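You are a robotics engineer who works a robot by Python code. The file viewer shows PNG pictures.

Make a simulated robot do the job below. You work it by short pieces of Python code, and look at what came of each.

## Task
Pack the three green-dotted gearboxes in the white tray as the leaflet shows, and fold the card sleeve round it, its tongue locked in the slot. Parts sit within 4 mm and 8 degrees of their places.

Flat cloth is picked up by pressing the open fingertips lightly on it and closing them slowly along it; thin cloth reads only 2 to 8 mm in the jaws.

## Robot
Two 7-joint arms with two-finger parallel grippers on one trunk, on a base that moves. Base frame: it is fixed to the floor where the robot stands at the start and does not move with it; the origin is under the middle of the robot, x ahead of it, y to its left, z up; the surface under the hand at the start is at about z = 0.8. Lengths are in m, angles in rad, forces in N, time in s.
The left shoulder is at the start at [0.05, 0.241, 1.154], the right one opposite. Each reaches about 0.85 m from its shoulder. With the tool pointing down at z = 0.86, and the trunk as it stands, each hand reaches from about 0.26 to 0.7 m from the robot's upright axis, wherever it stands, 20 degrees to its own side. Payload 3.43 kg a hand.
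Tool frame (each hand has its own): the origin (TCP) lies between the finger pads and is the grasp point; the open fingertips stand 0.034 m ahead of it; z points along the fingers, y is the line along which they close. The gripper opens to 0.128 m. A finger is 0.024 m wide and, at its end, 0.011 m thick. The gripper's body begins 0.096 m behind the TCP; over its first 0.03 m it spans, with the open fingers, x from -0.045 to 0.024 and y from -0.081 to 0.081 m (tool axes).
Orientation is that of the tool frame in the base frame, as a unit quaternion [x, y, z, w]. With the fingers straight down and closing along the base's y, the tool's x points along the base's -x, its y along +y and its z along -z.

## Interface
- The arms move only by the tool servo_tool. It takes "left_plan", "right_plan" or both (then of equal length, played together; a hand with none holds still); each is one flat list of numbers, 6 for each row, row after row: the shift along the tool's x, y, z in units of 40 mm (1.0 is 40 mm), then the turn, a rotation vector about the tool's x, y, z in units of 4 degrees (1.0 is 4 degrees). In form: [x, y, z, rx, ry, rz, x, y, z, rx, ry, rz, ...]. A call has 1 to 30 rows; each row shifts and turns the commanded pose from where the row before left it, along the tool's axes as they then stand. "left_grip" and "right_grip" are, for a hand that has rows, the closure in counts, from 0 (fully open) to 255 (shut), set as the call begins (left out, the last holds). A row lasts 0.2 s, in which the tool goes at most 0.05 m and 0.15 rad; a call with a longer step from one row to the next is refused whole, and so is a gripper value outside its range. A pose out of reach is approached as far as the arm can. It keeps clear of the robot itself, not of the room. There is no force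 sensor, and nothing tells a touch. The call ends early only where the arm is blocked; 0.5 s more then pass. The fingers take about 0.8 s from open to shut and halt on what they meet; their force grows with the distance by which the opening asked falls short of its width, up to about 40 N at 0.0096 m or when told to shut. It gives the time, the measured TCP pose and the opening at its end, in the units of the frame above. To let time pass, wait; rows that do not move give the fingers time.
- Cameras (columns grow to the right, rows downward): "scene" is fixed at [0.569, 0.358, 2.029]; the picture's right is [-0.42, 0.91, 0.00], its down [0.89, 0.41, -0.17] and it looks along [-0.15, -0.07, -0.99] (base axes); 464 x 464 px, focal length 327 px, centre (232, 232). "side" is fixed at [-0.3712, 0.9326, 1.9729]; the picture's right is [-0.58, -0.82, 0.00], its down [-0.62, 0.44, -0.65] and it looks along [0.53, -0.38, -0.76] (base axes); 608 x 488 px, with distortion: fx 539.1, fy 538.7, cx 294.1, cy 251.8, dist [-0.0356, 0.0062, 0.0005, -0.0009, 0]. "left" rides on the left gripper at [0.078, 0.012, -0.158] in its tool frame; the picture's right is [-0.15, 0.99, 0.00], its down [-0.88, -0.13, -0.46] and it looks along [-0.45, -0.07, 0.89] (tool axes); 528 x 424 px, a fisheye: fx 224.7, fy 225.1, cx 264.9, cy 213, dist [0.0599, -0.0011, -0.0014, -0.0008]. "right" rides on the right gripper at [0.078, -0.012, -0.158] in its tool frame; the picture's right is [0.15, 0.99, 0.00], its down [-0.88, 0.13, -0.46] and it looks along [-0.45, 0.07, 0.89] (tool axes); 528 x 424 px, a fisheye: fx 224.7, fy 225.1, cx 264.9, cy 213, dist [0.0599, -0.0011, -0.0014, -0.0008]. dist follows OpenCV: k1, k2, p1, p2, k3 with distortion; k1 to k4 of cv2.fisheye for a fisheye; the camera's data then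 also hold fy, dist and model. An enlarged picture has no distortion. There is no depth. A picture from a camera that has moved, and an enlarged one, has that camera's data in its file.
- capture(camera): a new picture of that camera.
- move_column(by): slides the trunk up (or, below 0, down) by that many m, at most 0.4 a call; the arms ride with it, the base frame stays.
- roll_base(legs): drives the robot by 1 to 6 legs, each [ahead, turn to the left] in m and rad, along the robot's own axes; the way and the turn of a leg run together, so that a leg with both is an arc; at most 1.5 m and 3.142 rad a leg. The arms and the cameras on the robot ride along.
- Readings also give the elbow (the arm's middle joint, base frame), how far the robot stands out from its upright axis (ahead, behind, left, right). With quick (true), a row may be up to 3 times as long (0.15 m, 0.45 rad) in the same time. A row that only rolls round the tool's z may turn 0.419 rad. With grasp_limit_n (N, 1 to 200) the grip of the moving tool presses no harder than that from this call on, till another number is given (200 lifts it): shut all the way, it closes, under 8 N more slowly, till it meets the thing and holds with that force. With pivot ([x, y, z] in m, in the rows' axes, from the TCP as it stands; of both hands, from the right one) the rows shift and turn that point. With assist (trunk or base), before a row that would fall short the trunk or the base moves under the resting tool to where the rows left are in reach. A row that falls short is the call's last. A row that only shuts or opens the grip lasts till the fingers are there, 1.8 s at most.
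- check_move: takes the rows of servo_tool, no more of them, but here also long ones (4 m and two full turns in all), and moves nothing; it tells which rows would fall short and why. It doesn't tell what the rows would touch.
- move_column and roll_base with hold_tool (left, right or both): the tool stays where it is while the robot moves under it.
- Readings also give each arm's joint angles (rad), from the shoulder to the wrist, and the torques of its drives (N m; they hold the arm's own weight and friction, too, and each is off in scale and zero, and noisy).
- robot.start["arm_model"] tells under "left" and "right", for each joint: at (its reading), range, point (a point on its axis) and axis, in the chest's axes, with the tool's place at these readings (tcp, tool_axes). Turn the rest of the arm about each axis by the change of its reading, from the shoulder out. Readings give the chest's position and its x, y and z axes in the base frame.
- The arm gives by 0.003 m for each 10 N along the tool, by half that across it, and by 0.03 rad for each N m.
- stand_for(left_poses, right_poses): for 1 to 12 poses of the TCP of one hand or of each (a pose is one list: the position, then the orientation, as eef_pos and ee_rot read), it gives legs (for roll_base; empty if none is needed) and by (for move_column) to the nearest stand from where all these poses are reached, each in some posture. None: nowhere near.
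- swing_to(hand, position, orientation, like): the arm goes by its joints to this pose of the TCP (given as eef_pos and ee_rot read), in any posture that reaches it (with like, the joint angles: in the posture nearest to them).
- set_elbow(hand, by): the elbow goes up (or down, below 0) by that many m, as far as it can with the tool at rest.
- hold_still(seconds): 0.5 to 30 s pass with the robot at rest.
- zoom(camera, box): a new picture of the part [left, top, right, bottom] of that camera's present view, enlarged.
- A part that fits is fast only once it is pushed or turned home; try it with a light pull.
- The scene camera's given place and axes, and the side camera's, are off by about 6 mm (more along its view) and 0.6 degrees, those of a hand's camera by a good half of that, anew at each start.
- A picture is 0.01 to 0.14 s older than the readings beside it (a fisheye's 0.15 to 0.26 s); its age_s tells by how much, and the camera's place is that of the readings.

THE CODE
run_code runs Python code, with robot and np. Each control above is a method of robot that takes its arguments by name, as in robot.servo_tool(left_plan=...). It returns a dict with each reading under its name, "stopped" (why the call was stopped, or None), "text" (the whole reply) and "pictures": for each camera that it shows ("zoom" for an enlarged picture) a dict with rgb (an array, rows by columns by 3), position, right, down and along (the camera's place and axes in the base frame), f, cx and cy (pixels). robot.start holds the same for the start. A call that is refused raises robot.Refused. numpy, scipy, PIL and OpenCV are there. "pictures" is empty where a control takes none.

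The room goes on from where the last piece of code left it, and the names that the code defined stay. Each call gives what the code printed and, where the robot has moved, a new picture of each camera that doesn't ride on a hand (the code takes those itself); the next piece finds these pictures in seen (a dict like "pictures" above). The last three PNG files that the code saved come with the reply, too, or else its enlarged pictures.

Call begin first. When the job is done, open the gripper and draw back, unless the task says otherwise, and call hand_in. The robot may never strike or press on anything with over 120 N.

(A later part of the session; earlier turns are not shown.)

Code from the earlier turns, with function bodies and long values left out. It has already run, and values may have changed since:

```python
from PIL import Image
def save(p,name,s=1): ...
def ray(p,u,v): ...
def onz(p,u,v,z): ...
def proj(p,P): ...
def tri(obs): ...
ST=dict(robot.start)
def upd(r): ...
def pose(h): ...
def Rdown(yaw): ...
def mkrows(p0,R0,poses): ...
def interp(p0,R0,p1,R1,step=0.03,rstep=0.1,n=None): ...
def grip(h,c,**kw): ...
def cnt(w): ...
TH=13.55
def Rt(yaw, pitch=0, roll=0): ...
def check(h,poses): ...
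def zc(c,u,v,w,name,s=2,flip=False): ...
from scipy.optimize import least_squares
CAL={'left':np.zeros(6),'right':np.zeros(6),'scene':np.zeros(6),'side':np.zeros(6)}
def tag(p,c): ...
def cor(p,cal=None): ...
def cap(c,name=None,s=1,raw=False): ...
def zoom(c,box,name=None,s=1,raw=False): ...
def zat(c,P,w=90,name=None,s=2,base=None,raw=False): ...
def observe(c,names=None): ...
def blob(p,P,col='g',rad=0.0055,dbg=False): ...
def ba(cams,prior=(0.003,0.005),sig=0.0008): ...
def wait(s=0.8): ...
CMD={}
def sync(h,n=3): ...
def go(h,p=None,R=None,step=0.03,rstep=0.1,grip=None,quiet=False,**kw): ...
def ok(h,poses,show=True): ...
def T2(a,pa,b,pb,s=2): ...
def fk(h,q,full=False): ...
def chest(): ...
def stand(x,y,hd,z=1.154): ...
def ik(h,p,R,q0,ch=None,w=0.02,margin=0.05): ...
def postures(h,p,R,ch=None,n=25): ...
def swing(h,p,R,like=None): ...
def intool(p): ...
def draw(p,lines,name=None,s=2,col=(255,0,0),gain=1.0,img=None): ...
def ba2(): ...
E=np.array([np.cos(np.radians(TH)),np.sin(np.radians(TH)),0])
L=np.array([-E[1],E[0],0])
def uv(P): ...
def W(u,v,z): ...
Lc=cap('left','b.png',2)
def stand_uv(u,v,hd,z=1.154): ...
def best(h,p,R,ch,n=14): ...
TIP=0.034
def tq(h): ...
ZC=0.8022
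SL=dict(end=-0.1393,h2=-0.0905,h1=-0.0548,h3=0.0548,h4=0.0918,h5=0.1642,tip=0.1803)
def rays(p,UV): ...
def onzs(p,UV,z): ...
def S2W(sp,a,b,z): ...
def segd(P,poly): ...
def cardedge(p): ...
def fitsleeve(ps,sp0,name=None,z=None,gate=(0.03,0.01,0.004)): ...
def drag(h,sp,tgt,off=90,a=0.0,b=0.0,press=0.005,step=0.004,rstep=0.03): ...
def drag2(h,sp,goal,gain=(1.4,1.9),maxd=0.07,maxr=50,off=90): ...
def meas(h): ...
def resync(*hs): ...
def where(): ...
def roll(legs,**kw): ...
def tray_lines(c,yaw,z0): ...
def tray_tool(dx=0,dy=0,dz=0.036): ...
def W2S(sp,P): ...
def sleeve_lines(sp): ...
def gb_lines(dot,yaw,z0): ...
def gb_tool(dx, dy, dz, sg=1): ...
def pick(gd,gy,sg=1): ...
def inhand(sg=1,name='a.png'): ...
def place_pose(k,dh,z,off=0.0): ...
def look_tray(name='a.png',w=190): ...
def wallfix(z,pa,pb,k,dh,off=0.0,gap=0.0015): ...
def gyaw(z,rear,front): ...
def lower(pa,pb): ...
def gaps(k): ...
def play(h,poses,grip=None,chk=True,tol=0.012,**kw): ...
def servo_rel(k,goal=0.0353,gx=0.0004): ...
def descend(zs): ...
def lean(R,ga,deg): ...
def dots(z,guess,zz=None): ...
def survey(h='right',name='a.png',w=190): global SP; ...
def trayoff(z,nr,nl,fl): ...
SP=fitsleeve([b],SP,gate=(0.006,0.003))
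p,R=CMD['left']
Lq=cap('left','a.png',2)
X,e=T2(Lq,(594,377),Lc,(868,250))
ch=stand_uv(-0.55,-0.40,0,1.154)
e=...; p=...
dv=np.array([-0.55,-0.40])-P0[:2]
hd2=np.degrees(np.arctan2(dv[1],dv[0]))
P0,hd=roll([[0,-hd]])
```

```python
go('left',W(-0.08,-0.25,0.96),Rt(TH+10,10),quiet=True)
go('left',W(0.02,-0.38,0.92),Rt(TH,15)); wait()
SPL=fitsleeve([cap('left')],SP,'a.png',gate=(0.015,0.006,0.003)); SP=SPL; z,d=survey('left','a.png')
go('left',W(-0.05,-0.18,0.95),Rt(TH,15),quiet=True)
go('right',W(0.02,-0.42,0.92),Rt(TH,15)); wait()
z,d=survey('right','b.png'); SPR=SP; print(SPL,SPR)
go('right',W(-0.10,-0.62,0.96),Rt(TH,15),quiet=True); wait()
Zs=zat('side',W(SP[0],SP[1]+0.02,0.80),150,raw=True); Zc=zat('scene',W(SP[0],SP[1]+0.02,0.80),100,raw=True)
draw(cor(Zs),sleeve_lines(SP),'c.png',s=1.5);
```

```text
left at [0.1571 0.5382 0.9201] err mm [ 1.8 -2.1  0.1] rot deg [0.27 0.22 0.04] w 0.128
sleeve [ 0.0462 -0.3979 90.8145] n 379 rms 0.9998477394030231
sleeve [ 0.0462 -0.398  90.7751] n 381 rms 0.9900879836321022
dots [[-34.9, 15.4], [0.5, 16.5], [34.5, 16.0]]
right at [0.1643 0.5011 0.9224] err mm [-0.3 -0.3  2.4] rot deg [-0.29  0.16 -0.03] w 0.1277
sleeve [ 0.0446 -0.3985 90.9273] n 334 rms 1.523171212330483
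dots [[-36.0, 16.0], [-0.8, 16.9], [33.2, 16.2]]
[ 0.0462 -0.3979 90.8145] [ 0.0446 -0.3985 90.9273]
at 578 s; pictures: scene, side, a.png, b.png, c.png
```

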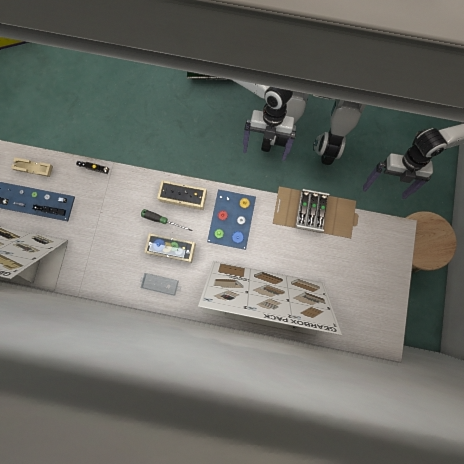

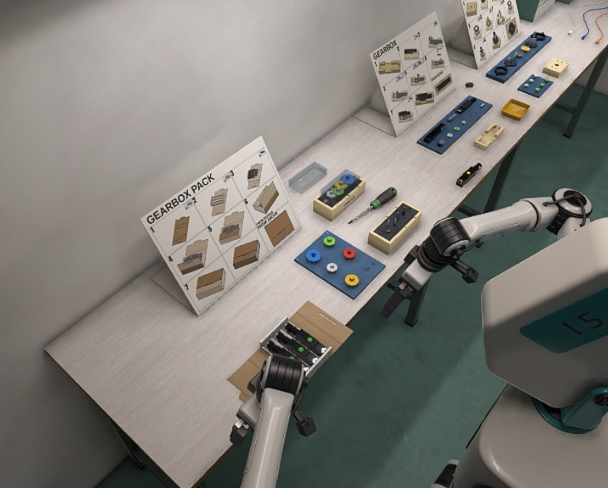

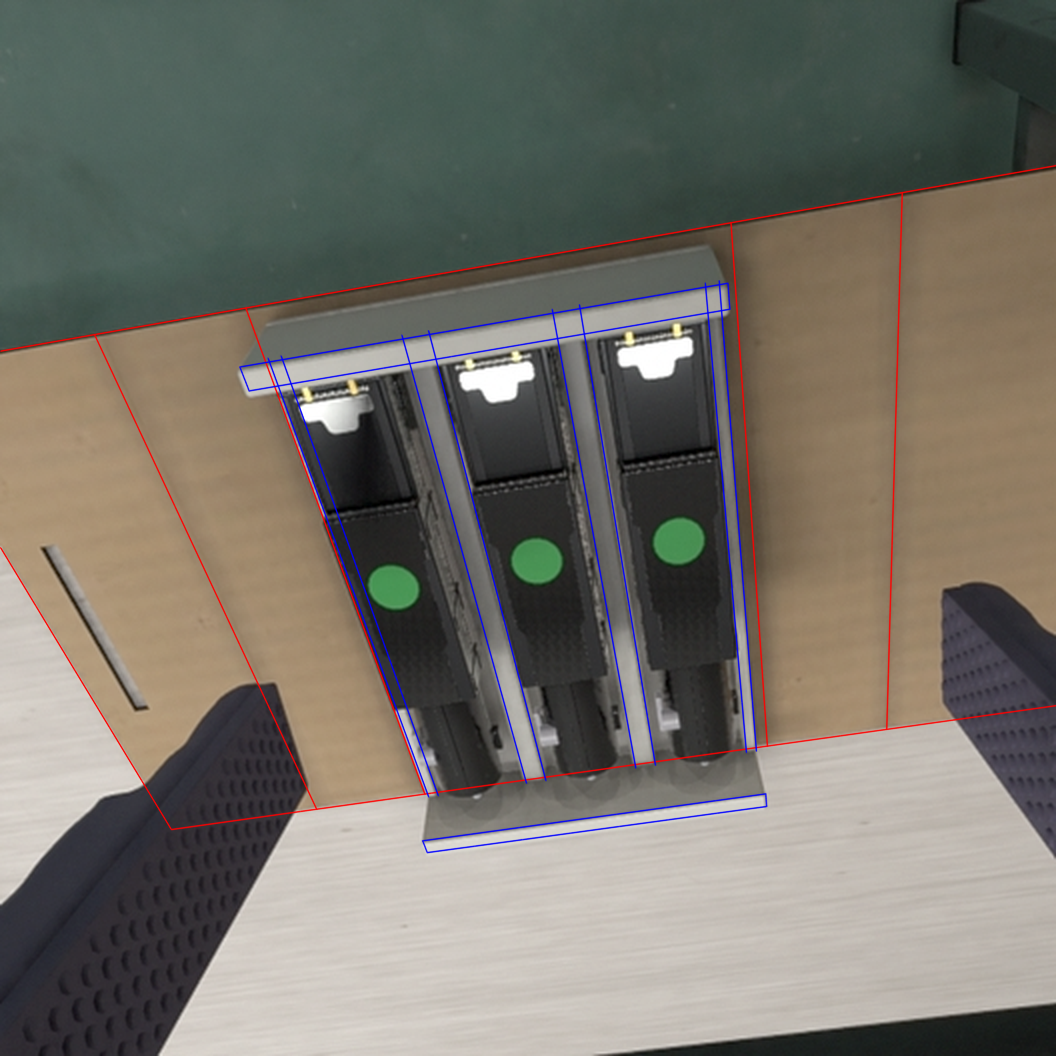

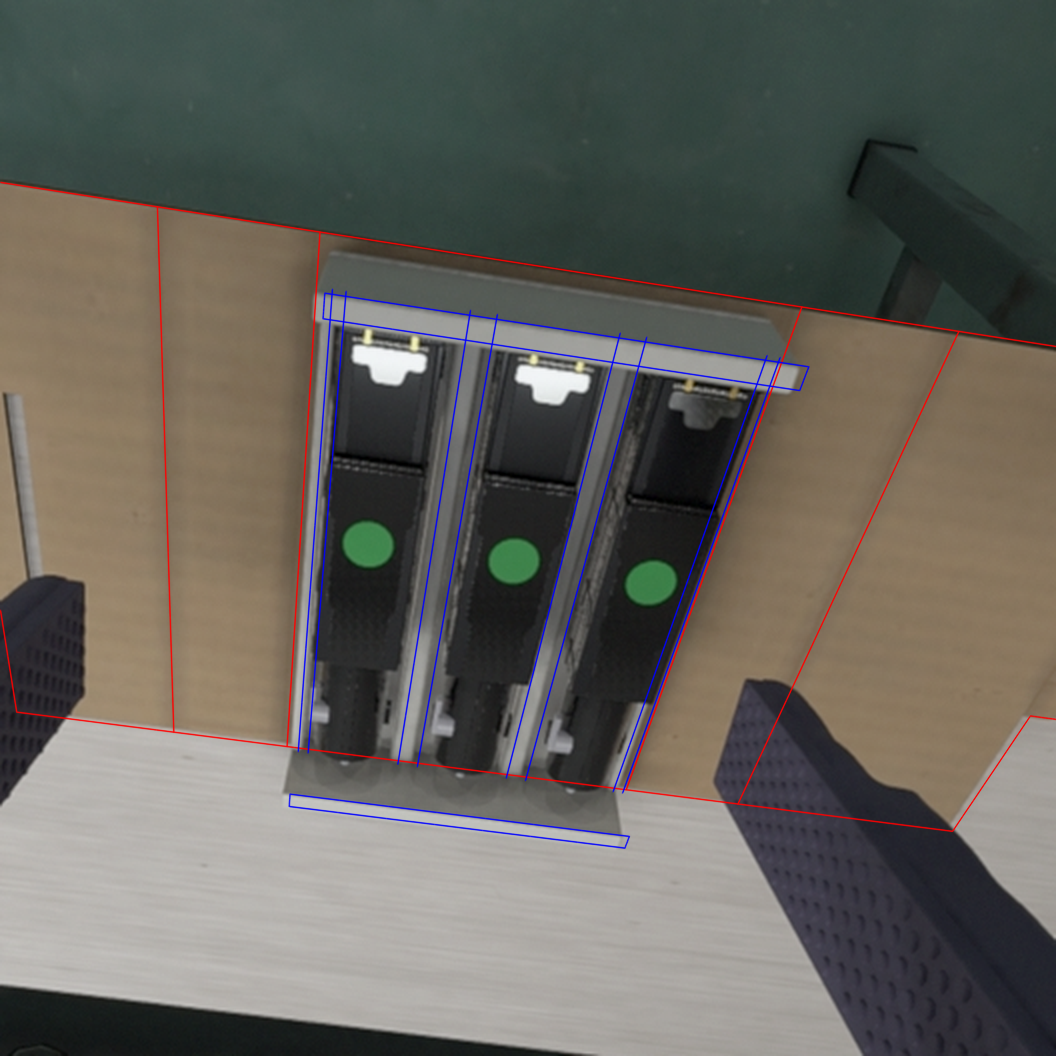

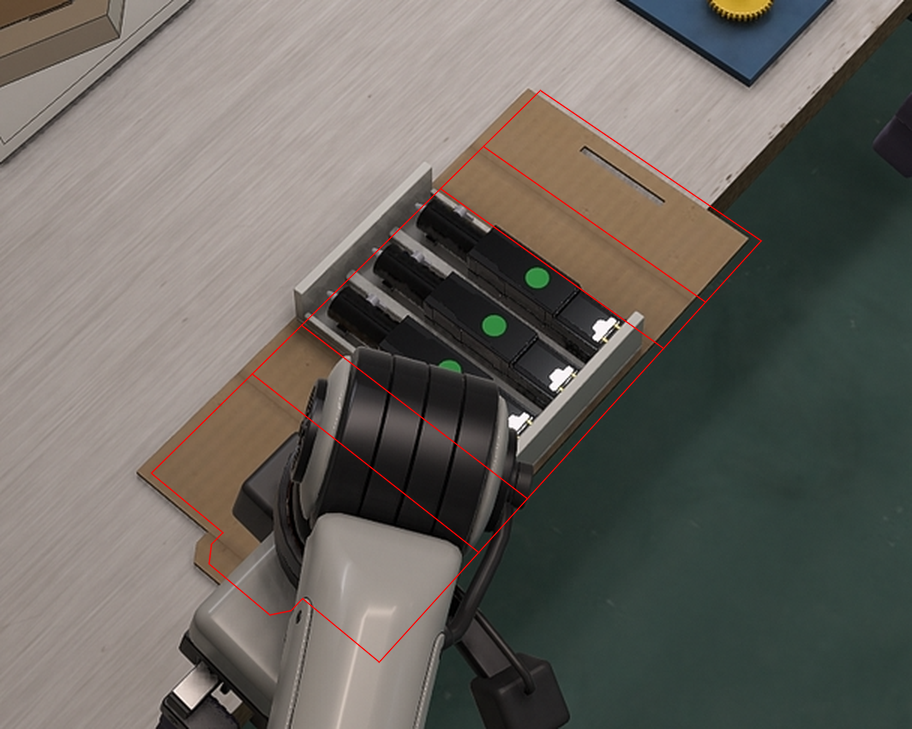

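```python
SP=np.array([0.0458,-0.3982,90.85])
obs=[((530,89),S2W(SP,SL['end'],-.075,ZC)),((748,238),S2W(SP,SL['end'],.075,ZC)),((137,473),S2W(SP,SL['h5'],-.075,ZC)),((537,278),S2W(SP,-.0355,.016,ZC+.028)),((494,325),S2W(SP,0,.0168,ZC+.028))]
f=lambda x:np.r_[np.concatenate([proj(cor(Zs,x),P)[0]*1.5-a for a,P in obs]),x[:3]/0.004,x[3:]/0.008]
s=least_squares(f,np.zeros(6),x_scale=1e-3); CAL['side']=s.x; print(s.x,np.round(s.fun,1))
go('right',W(-0.12,-0.66,1.02),Rt(TH,30),quiet=True)
pt=W(-0.06,-0.62,1.0); q,e=ik('right',pt,Rt(TH,90,-90),np.array([0.31,0.51,-1.24,1.69,-1.21,-1.15,0.26])); print(q,e)
swing('right',pt,Rt(TH,90,-90),q)
Pl=[(W(-0.06,-0.2,0.93),Rt(TH,35)),(W(-0.05,-0.25,0.86),Rt(TH-10,50))]
if ok('left',Pl):
    for p,R in Pl: go('left',p,R)
wait(); cap('left','a.png',2); print(ST['left_joint angles'])
```

```text
[-0.0016 -0.0042 -0.0014  0.0005  0.0002 -0.0025] [-2.2 -0.4  0.4  0.8  0.3 -0.9  1.  -0.1  0.5  0.5 -0.4 -1.  -0.3  0.1  0.  -0.3]
[ 0.4647  1.0103 -1.0754  2.4093 -0.6964 -1.2125 -0.0536] 5.13271694029161e-09
right swung [0.1332 0.287  1.0003] err [-0.5 -1.2  0.3] [-0.04 -0.18  0.29] [ 0.41  1.   -1.03  2.4  -0.71 -1.18 -0.06]
left hand would fall short: row 2 (row 2: joint 5 at its end (1 is at the shoulder); short by 0.007 m and 0.035 rad; another posture of the arm reaches the last pose; with assist the robot looks for a place from which the rows are in reach)
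[1.468, 0.892, -1.375, 1.932, -1.817, 1.573, -2.103]
at 583 s; pictures: scene, side, a.png
```

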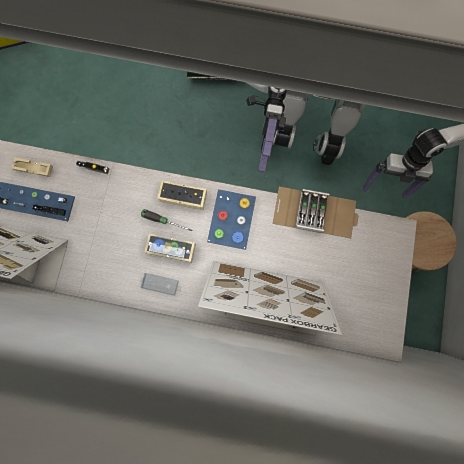

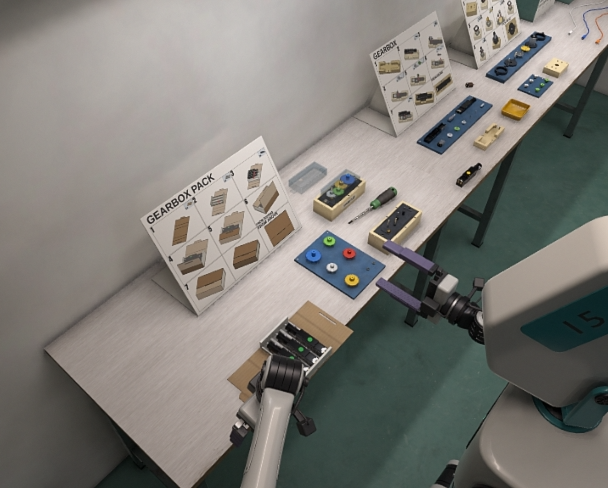

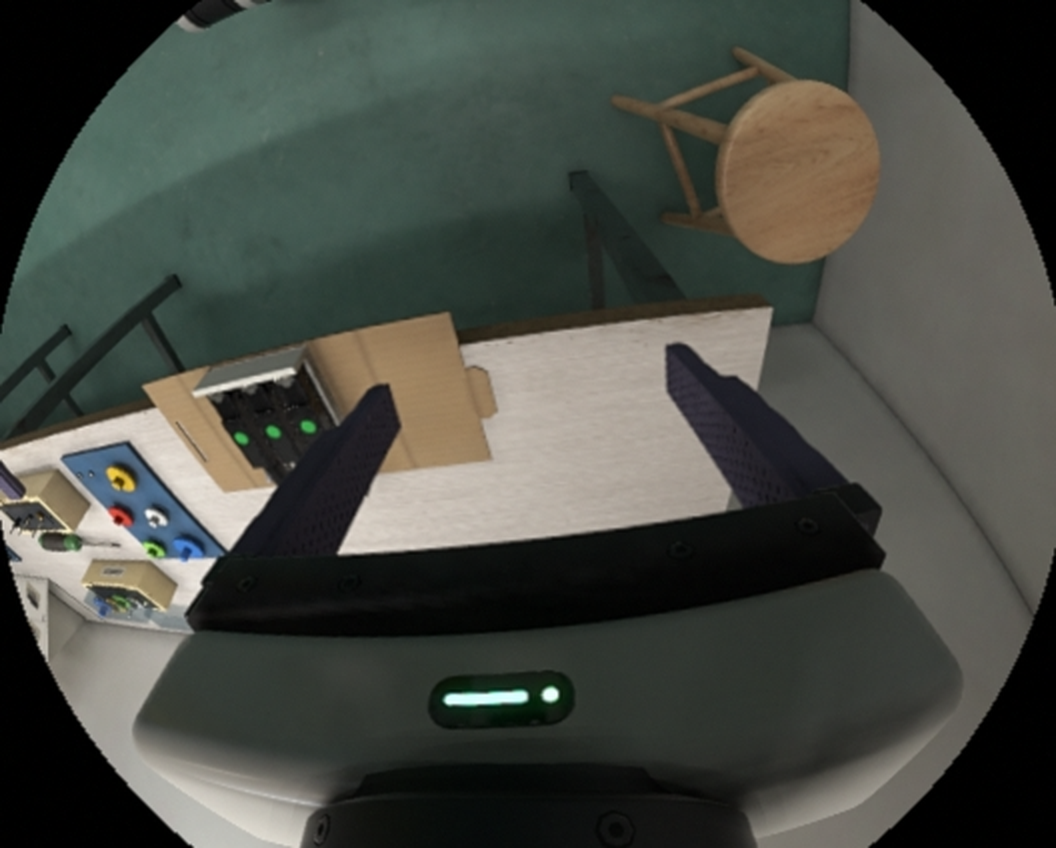

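```python
SL.update(h4=0.091)
Rh=Rt(TH+SP[2])
assert ok('left',[(S2W(SP,0.073,-0.015,0.90),Rh),(S2W(SP,0.073,-0.015,0.832),Rh)])
go('left',S2W(SP,0.073,-0.015,0.92),Rh,grip=cnt(0.06),grasp_limit_n=200); wait(0.5)
go('left',S2W(SP,0.073,-0.015,0.842),step=0.01); wait(0.5); t0=tq('left')
go('left',S2W(SP,0.073,-0.015,0.832),step=0.002); wait(0.5); print(tq('left')-t0)
ZM=0.8012  # mid-plane of the card
def fork(h,a,z,phi,depth=0.018,sp=None):
    # level hand pointing along the hinges; phi = how far the held panel has turned up and over (deg)
    sp=SP if sp is None else sp; sg=1 if h=='left' else -1
    return S2W(sp,a,0.075-depth+TIP,z),Rt(TH+sp[2]-90,90,sg*(90+phi))
AF=SL['h2']-0.030
p,R=fork('right',AF,0.90,0,-0.03); go('right',p,R,grip=cnt(0.02),grasp_limit_n=200)
p,R=fork('right',AF,ZM,0,-0.015); go('right',p,R,step=0.015); wait()
Lh=cap('left','a.png',2); z=zat('right',S2W(SP,AF,0.075,ZM),110); draw(z,sleeve_lines(SP),'b.png',gain=1.3); print(ST['right_joint angles'])
```

```text
left at [0.1823 0.6029 0.9203] err mm [ 1.3 -0.2  0.3] rot deg [-0.16 -0.02  0.14] w 0.0602
left at [0.1812 0.6021 0.8427] err mm [ 0.2 -1.   0.7] rot deg [-0.07 -0.09  0.14] w 0.0602
left at [0.1818 0.6025 0.8369] err mm [ 0.8 -0.6  4.9] rot deg [-0.07 -0.09  0.14] w 0.0602
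[-2.58 -0.92 -2.03 -0.85 -0.09 -0.46  0.03]
right at [0.0796 0.3779 0.9011] err mm [-0.4  0.6  1.1] rot deg [-0.   -0.    0.08] w 0.0207
right at [0.0956 0.3801 0.8011] err mm [ 1.1 -1.  -0.1] rot deg [-0.   -0.    0.08] w 0.0207
[0.258, 0.548, -1.292, 1.768, -1.265, -1.183, 0.265]
at 597 s; pictures: scene, side, a.png, b.png
```

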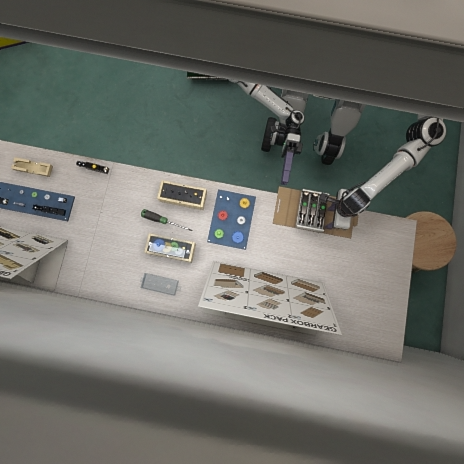

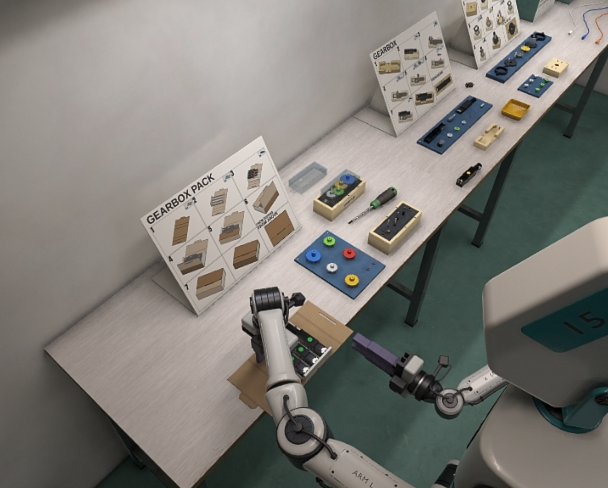

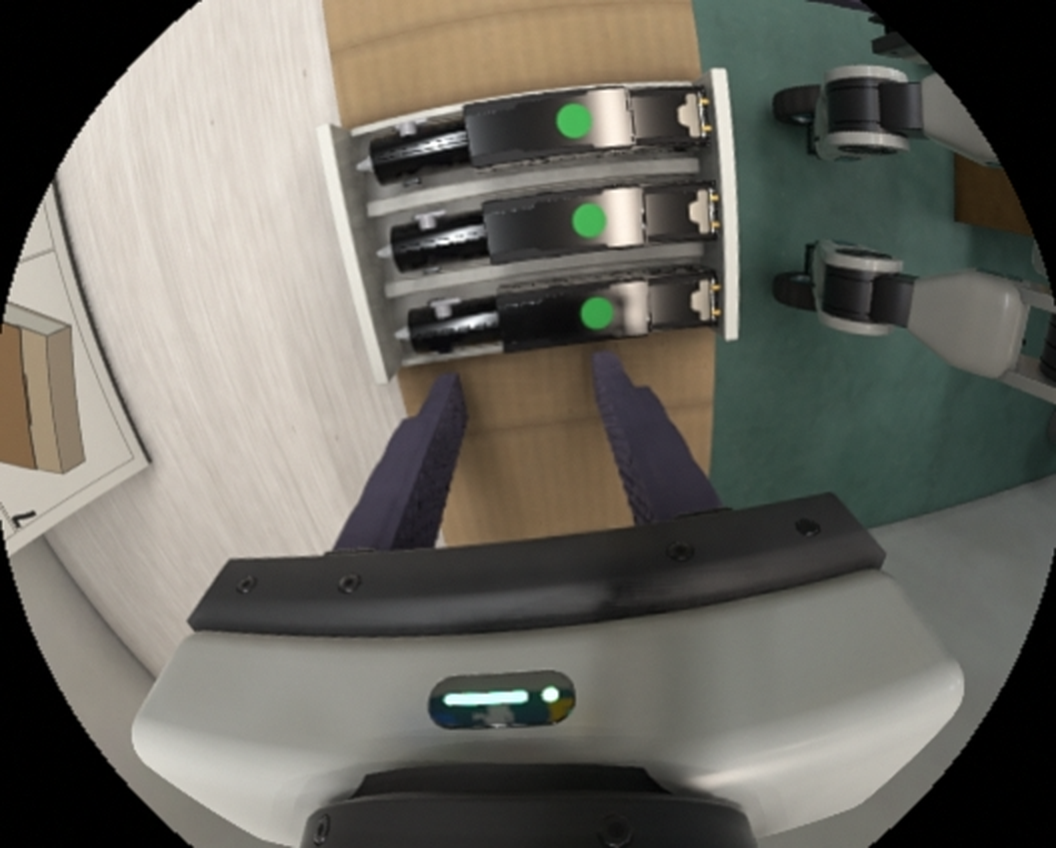

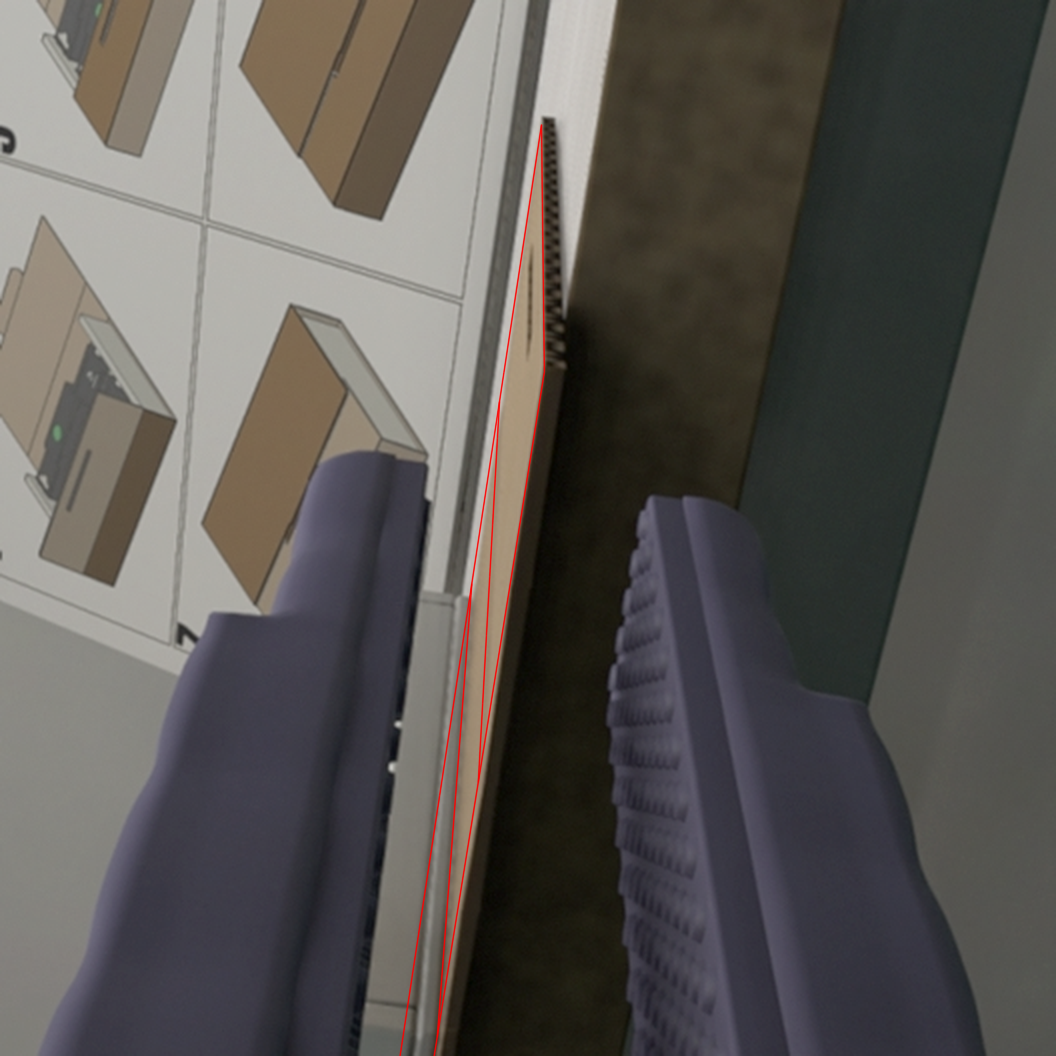

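```python
ZH=0.8014; WW=0.036
def chain(side,t1,t2,t3=0):
    # points of one side in (a,z): base hinge, top hinge, flap end, tongue tip; angles in deg
    sg=1 if side=='t' else -1; Lf=0.0732 if side=='t' else 0.0488
    d=lambda t:np.array([sg*np.cos(np.radians(t)),np.sin(np.radians(t))])
    A=np.array([sg*0.0548,ZH]); B=A+WW*d(t1); C=B+Lf*d(t1+t2); Dd=C+0.016*d(t1+t2+t3)
    return A,B,C,Dd
def forkat(h,t1,t2,r,depth=0.018,off=0.0):
    side='t' if h=='left' else 's'; A,B,C,_=chain(side,t1,t2); u=(C-B)/np.linalg.norm(C-B); sg=1 if side=='t' else -1
    n=np.array([-u[1],u[0]])*sg   # toward the inner face
    P=B+u*r+n*off; return fork(h,P[0],P[1],t1+t2,depth)
def fold(h,a0,a1,r,depth=0.018,dstep=4,**kw):
    a0=np.array(a0,float); a1=np.array(a1,float); n=int(np.ceil(max(abs(a1-a0).max(),abs((a1-a0).sum()))/dstep))
    play(h,[forkat(h,*(a0+(a1-a0)*k/n),r,depth) for k in range(1,n+1)],**kw); wait()
    p1,R1=pose(h); print('err',np.round(uv(p1)-uv(CMD[h][0]),4)*1e3,np.degrees((R1*CMD[h][1].inv()).as_rotvec()))
def box_lines(s=(0,0),t=(0,0,0),sp=None):
    sp=SP if sp is None else sp; Ls=[]
    for side,ang in(('s',s),('t',t)):
        A,B,C,Dd=chain(side,*ang); F=lambda P,b:S2W(sp,P[0],b,P[1])
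        for b in(-.075,.075): Ls.append([F(A,b),F(B,b),F(C,b)])
        for P in(A,B,C): Ls.append([F(P,-.075),F(P,.075)])
        if side=='t': Ls.append([F(C,-.0262),F((C+Dd)/2,-.0262),F(Dd,-.02),F(Dd,.02),F((C+Dd)/2,.0262),F(C,.0262)])
        else:
            u=(C-B)/np.linalg.norm(C-B); Ls.append([F(C-u*.0097,-.0277),F(C-u*.0097,.0277),F(C-u*.014,.0277),F(C-u*.014,-.0277),F(C-u*.0097,-.0277)])
    for b in(-.075,.075): Ls.append([S2W(sp,-.0548,b,ZH),S2W(sp,.0548,b,ZH)])
    return Ls
RF=0.031
go('right',*forkat('right',0,0,RF),step=0.006)
grip('right',cnt(0.005)); wait(0.6); print(ST['right_grip_width'])
fold('right',(0,0),(35,0),RF)
z=zat('right',S2W(SP,-0.08,0.075,0.82),150); draw(z,box_lines((35,0)),'a.png',gain=1.3)
z=zat('side',S2W(SP,-0.05,0.0,0.82),110); draw(z,box_lines((35,0)),'b.png',s=1.5,gain=1.3);
```

```text
right at [0.1268 0.3885 0.8013] err mm [ 0.   0.5 -0.1] rot deg [-0.   -0.    0.08] w 0.0207
right width 0.0053
0.0053
err [-0.5 -0.8 -1.8] [ 0.1376  0.295  -0.1548]
at 604 s; pictures: scene, side, a.png, b.png
```

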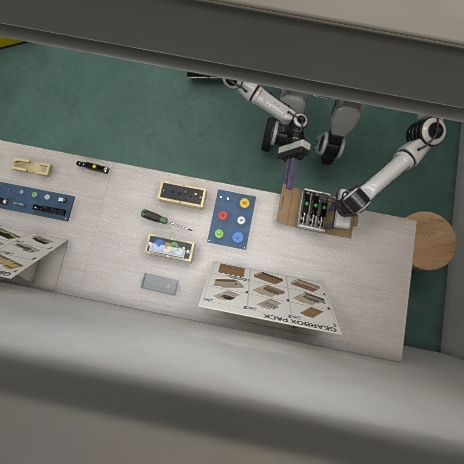

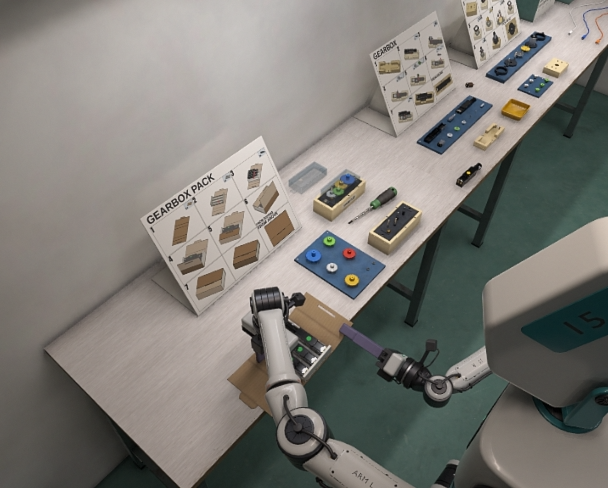

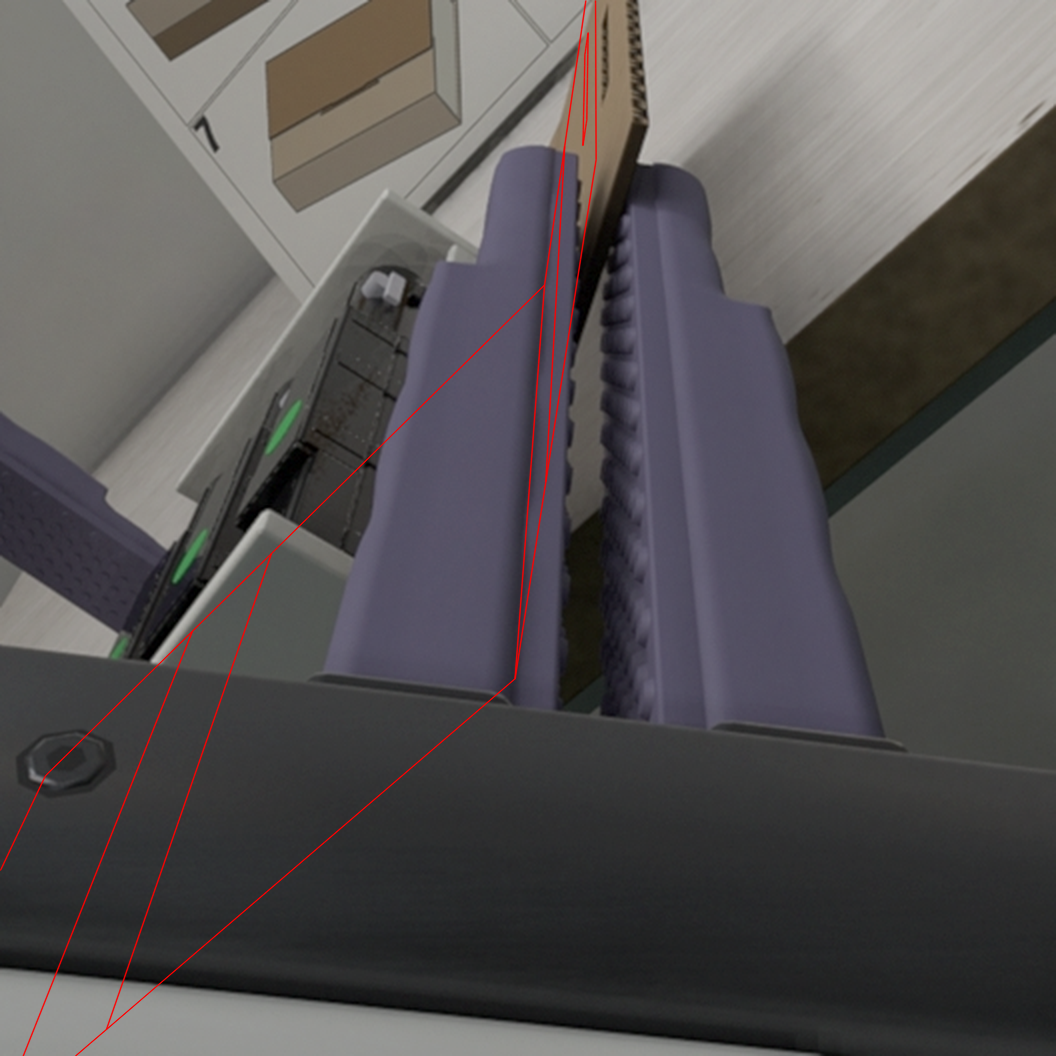

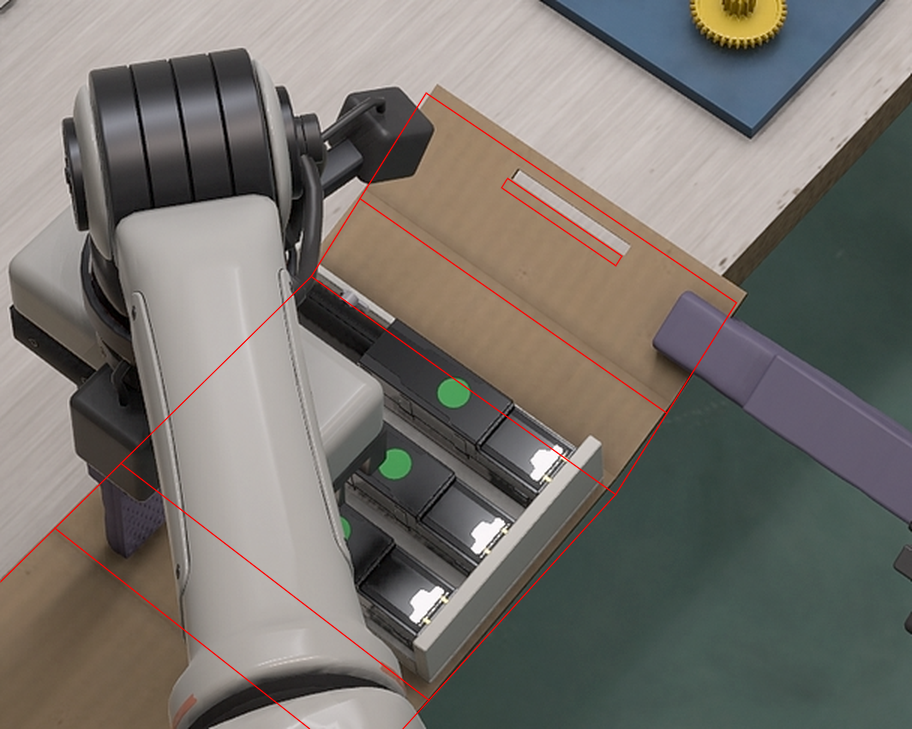

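```python
z=zat('side',S2W(SP,-0.04,0.075,0.81),60); draw(z,box_lines((35,0))+tray_lines(S2W(SP,-0.001,-0.0005,0),TH+SP[2]-90,ZC),'b.png',s=1.8,gain=1.3); save(z,'c.png',1.8)
Lh2=cap('left'); Image.fromarray(np.hstack([Lh['rgb'],Lh2['rgb']])).resize((1584,636),Image.LANCZOS).save('a.png'); print(tq('right'),tq('left'))
```

```text
[ 6.99 -1.83  4.59  4.84 -1.23  0.3   0.02] [10.62 -1.01  4.03  1.01  0.08 -0.4   0.02]
at 604 s; pictures: b.png, c.png, a.png
```

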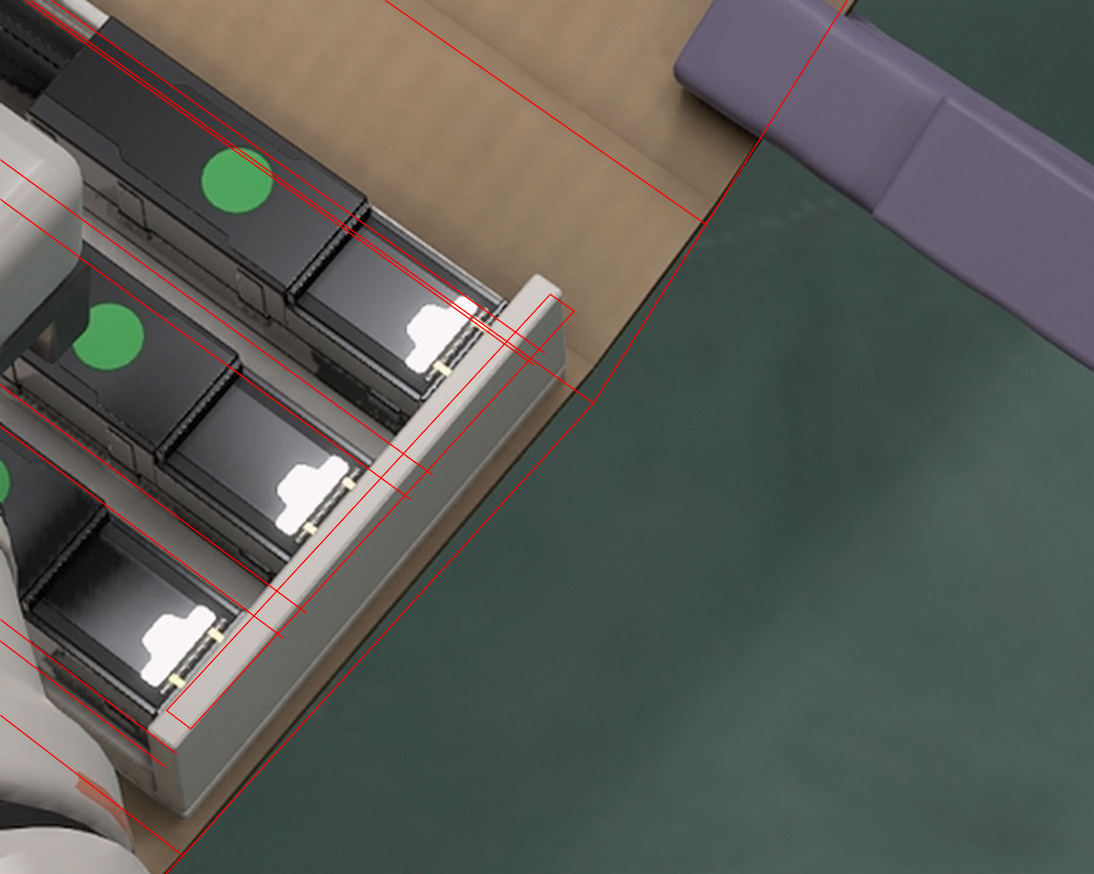

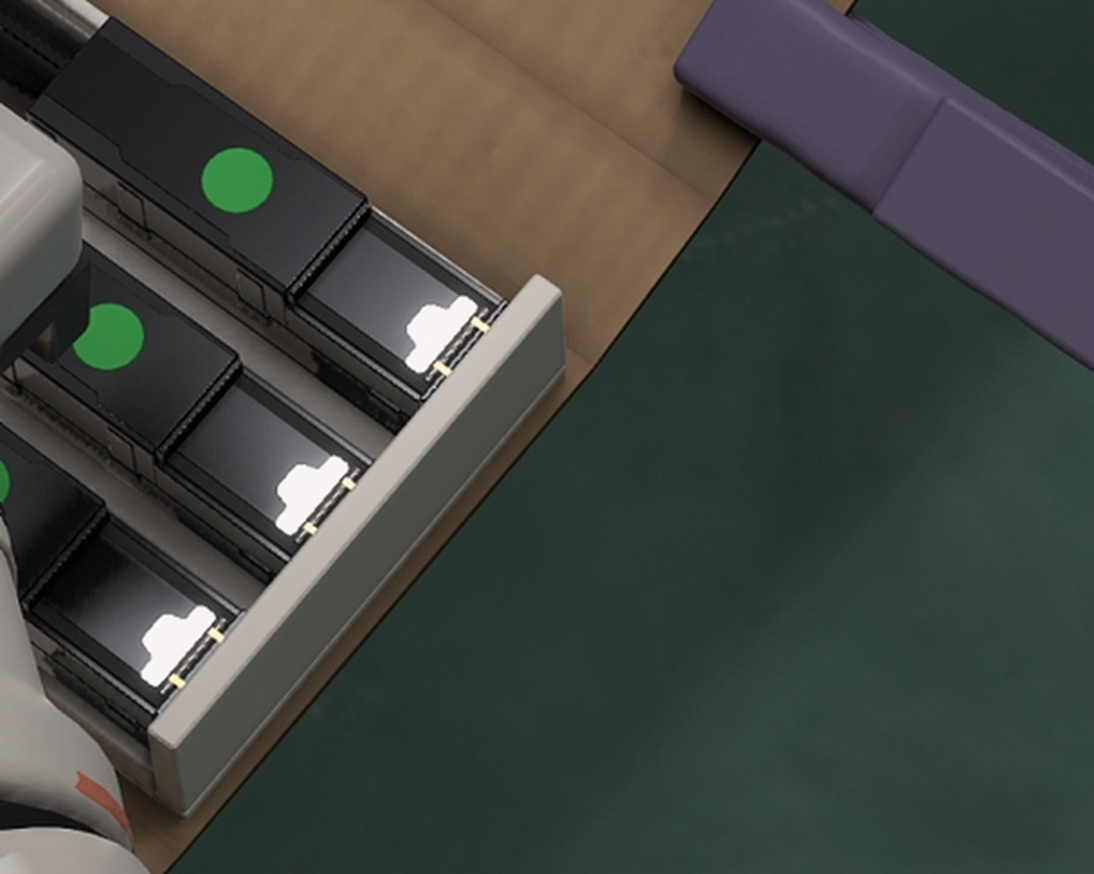

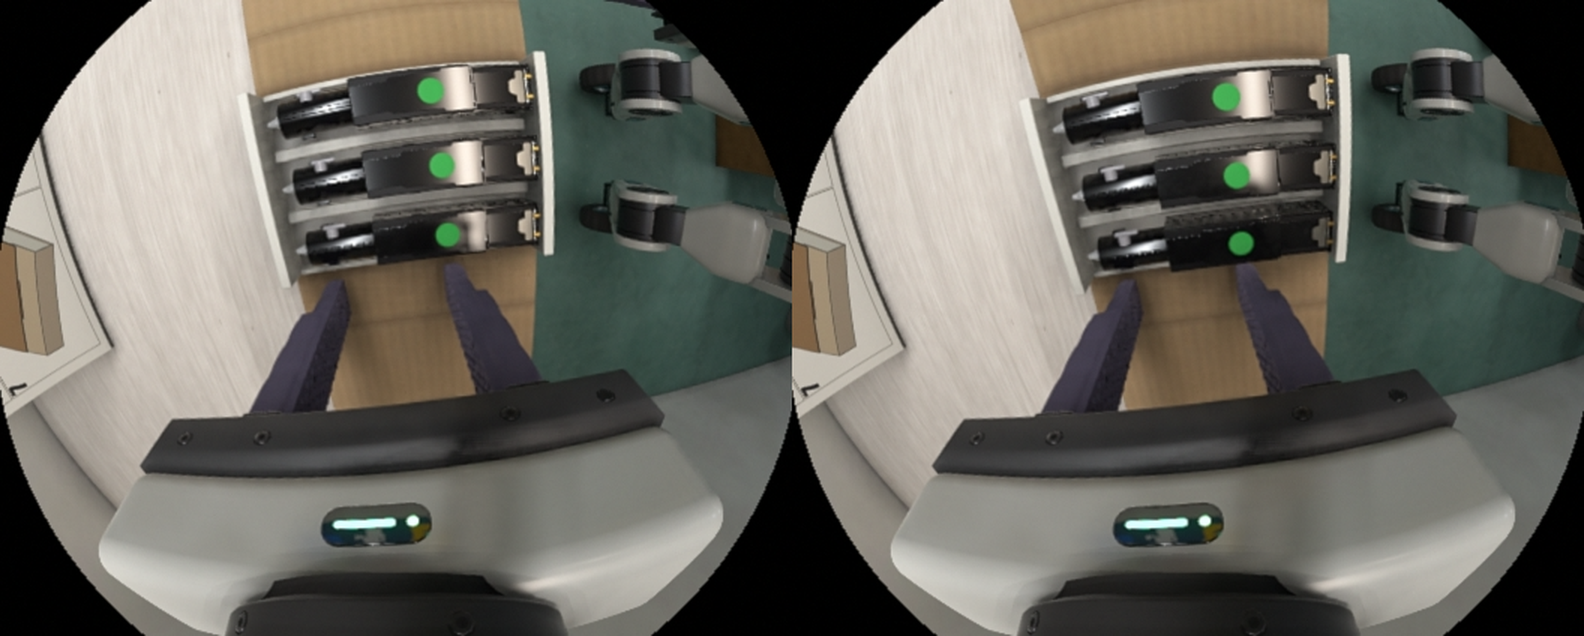

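```python
fold('right',(35,0),(8,0),RF)
z=zat('side',S2W(SP,-0.04,0.075,0.81),60); draw(z,box_lines((8,0))+tray_lines(S2W(SP,-0.001,-0.0005,0),TH+SP[2]-90,ZC),'b.png',s=1.5,gain=1.3)
go('left',S2W(SP,0.073,-0.015,0.845),step=0.004,quiet=True)
go('left',S2W(SP,0.073,-0.015,0.89),step=0.015,grip=cnt(0.028),quiet=True)
go('left',S2W(SP,0.017,0.007,0.89),step=0.015); wait()
z=zat('left',S2W(SP,0.0,0.0,0.82),200); print('dots',[W2S(SP,x)[:2]*1e3 for x in dots(z,[S2W(SP,k*0.035,0.0168,ZC+0.028) for k in(-1,0,1)])]); draw(z,box_lines((8,0))+tray_lines(S2W(SP,-0.001,-0.0005,0),TH+SP[2]-90,ZC),'a.png',gain=1.3);
```

```text
err [-0.8  0.2 -1. ] [-0.237  -0.2286  0.068 ]
left at [0.1747 0.5428 0.8903] err mm [ 1.1 -0.5  0.3] rot deg [-0.05 -0.25  0.14] w 0.0277
dots [array([-33.0632,  15.9643]), array([ 2.2946, 17.0348]), array([35.9876, 16.2937])]
at 610 s; pictures: scene, side, b.png, a.png
```

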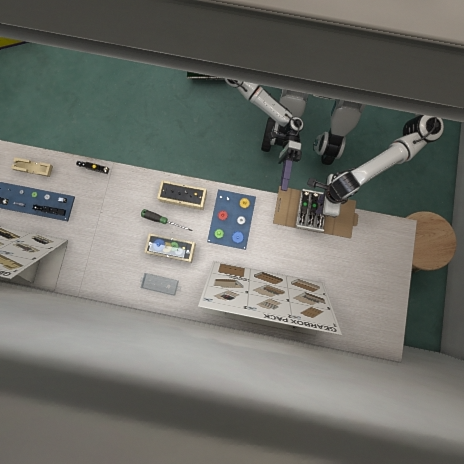

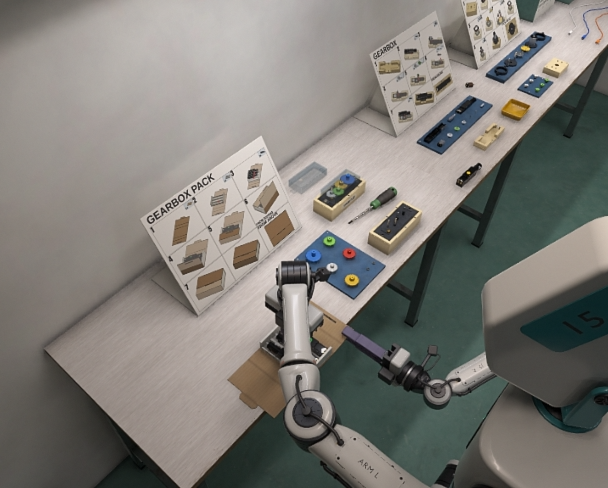

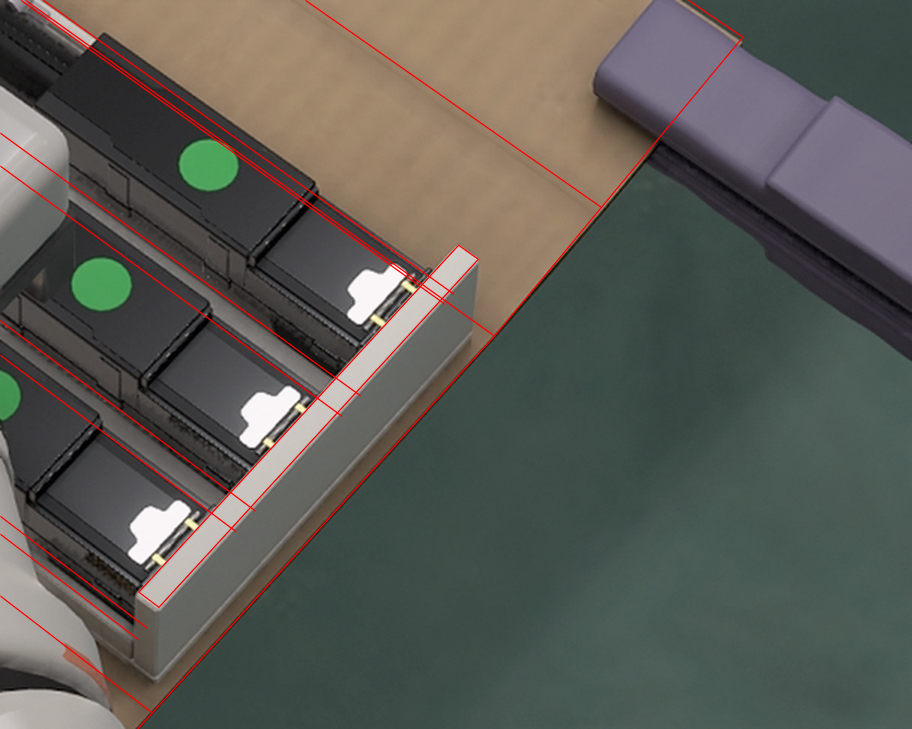

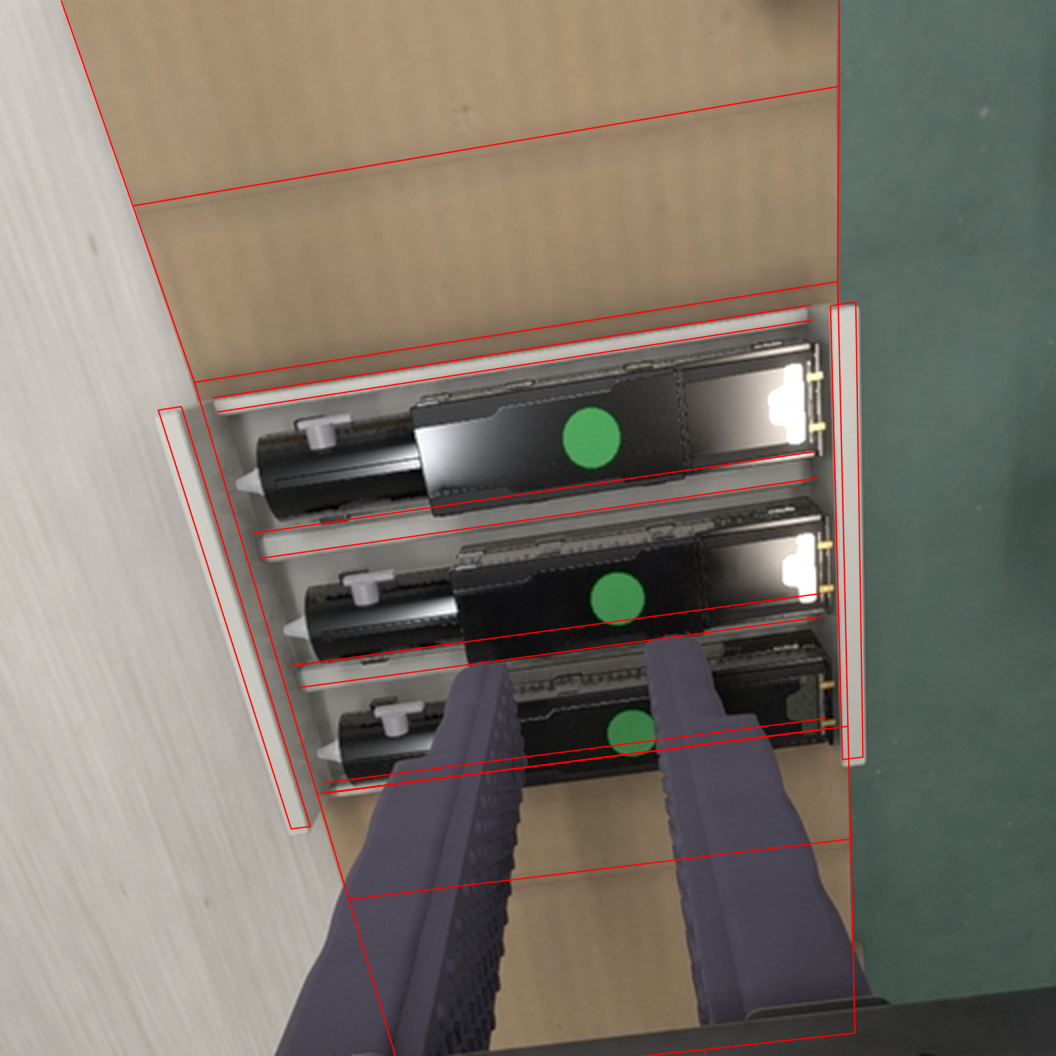

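```python
go('left',S2W(SP,0.018,0.007,0.868),step=0.006); wait(0.5); t0=tq('left')
go('left',S2W(SP,0.018,0.007,0.8585),step=0.002); wait(0.5); print(tq('left')-t0)
def lview(s,t=(0,0,0),name='a.png',w=210,c=(-0.03,0,0.83)):
    z=zat('left',S2W(SP,*c),w); draw(z,box_lines(s,t)+tray_lines(S2W(SP,0,0,0),TH+SP[2]-90,ZC)[::5],name,gain=1.3); return z
fold('right',(8,0),(45,0),RF); print(tq('right'))
lview((45,0))
z=zat('right',S2W(SP,-0.08,0.075,0.84),150); draw(z,box_lines((45,0)),'b.png',gain=1.3,s=1.5);
```

```text
left at [0.1745 0.5436 0.8674] err mm [ 1.1 -0.7 -0.6] rot deg [-0.07 -0.09  0.14] w 0.0277
left at [0.1744 0.544  0.8644] err mm [ 1.  -0.3  5.9] rot deg [-0.16 -0.02  0.14] w 0.0278
[-4.48 -0.46 -2.92 -0.32  0.08 -0.87 -0.06]
err [-1.   0.4 -0.4] [-0.0204  0.0209 -0.2374]
[ 8.13 -0.63  5.96  4.51 -1.65 -0.06  0.1 ]
at 617 s; pictures: scene, side, a.png, b.png
```

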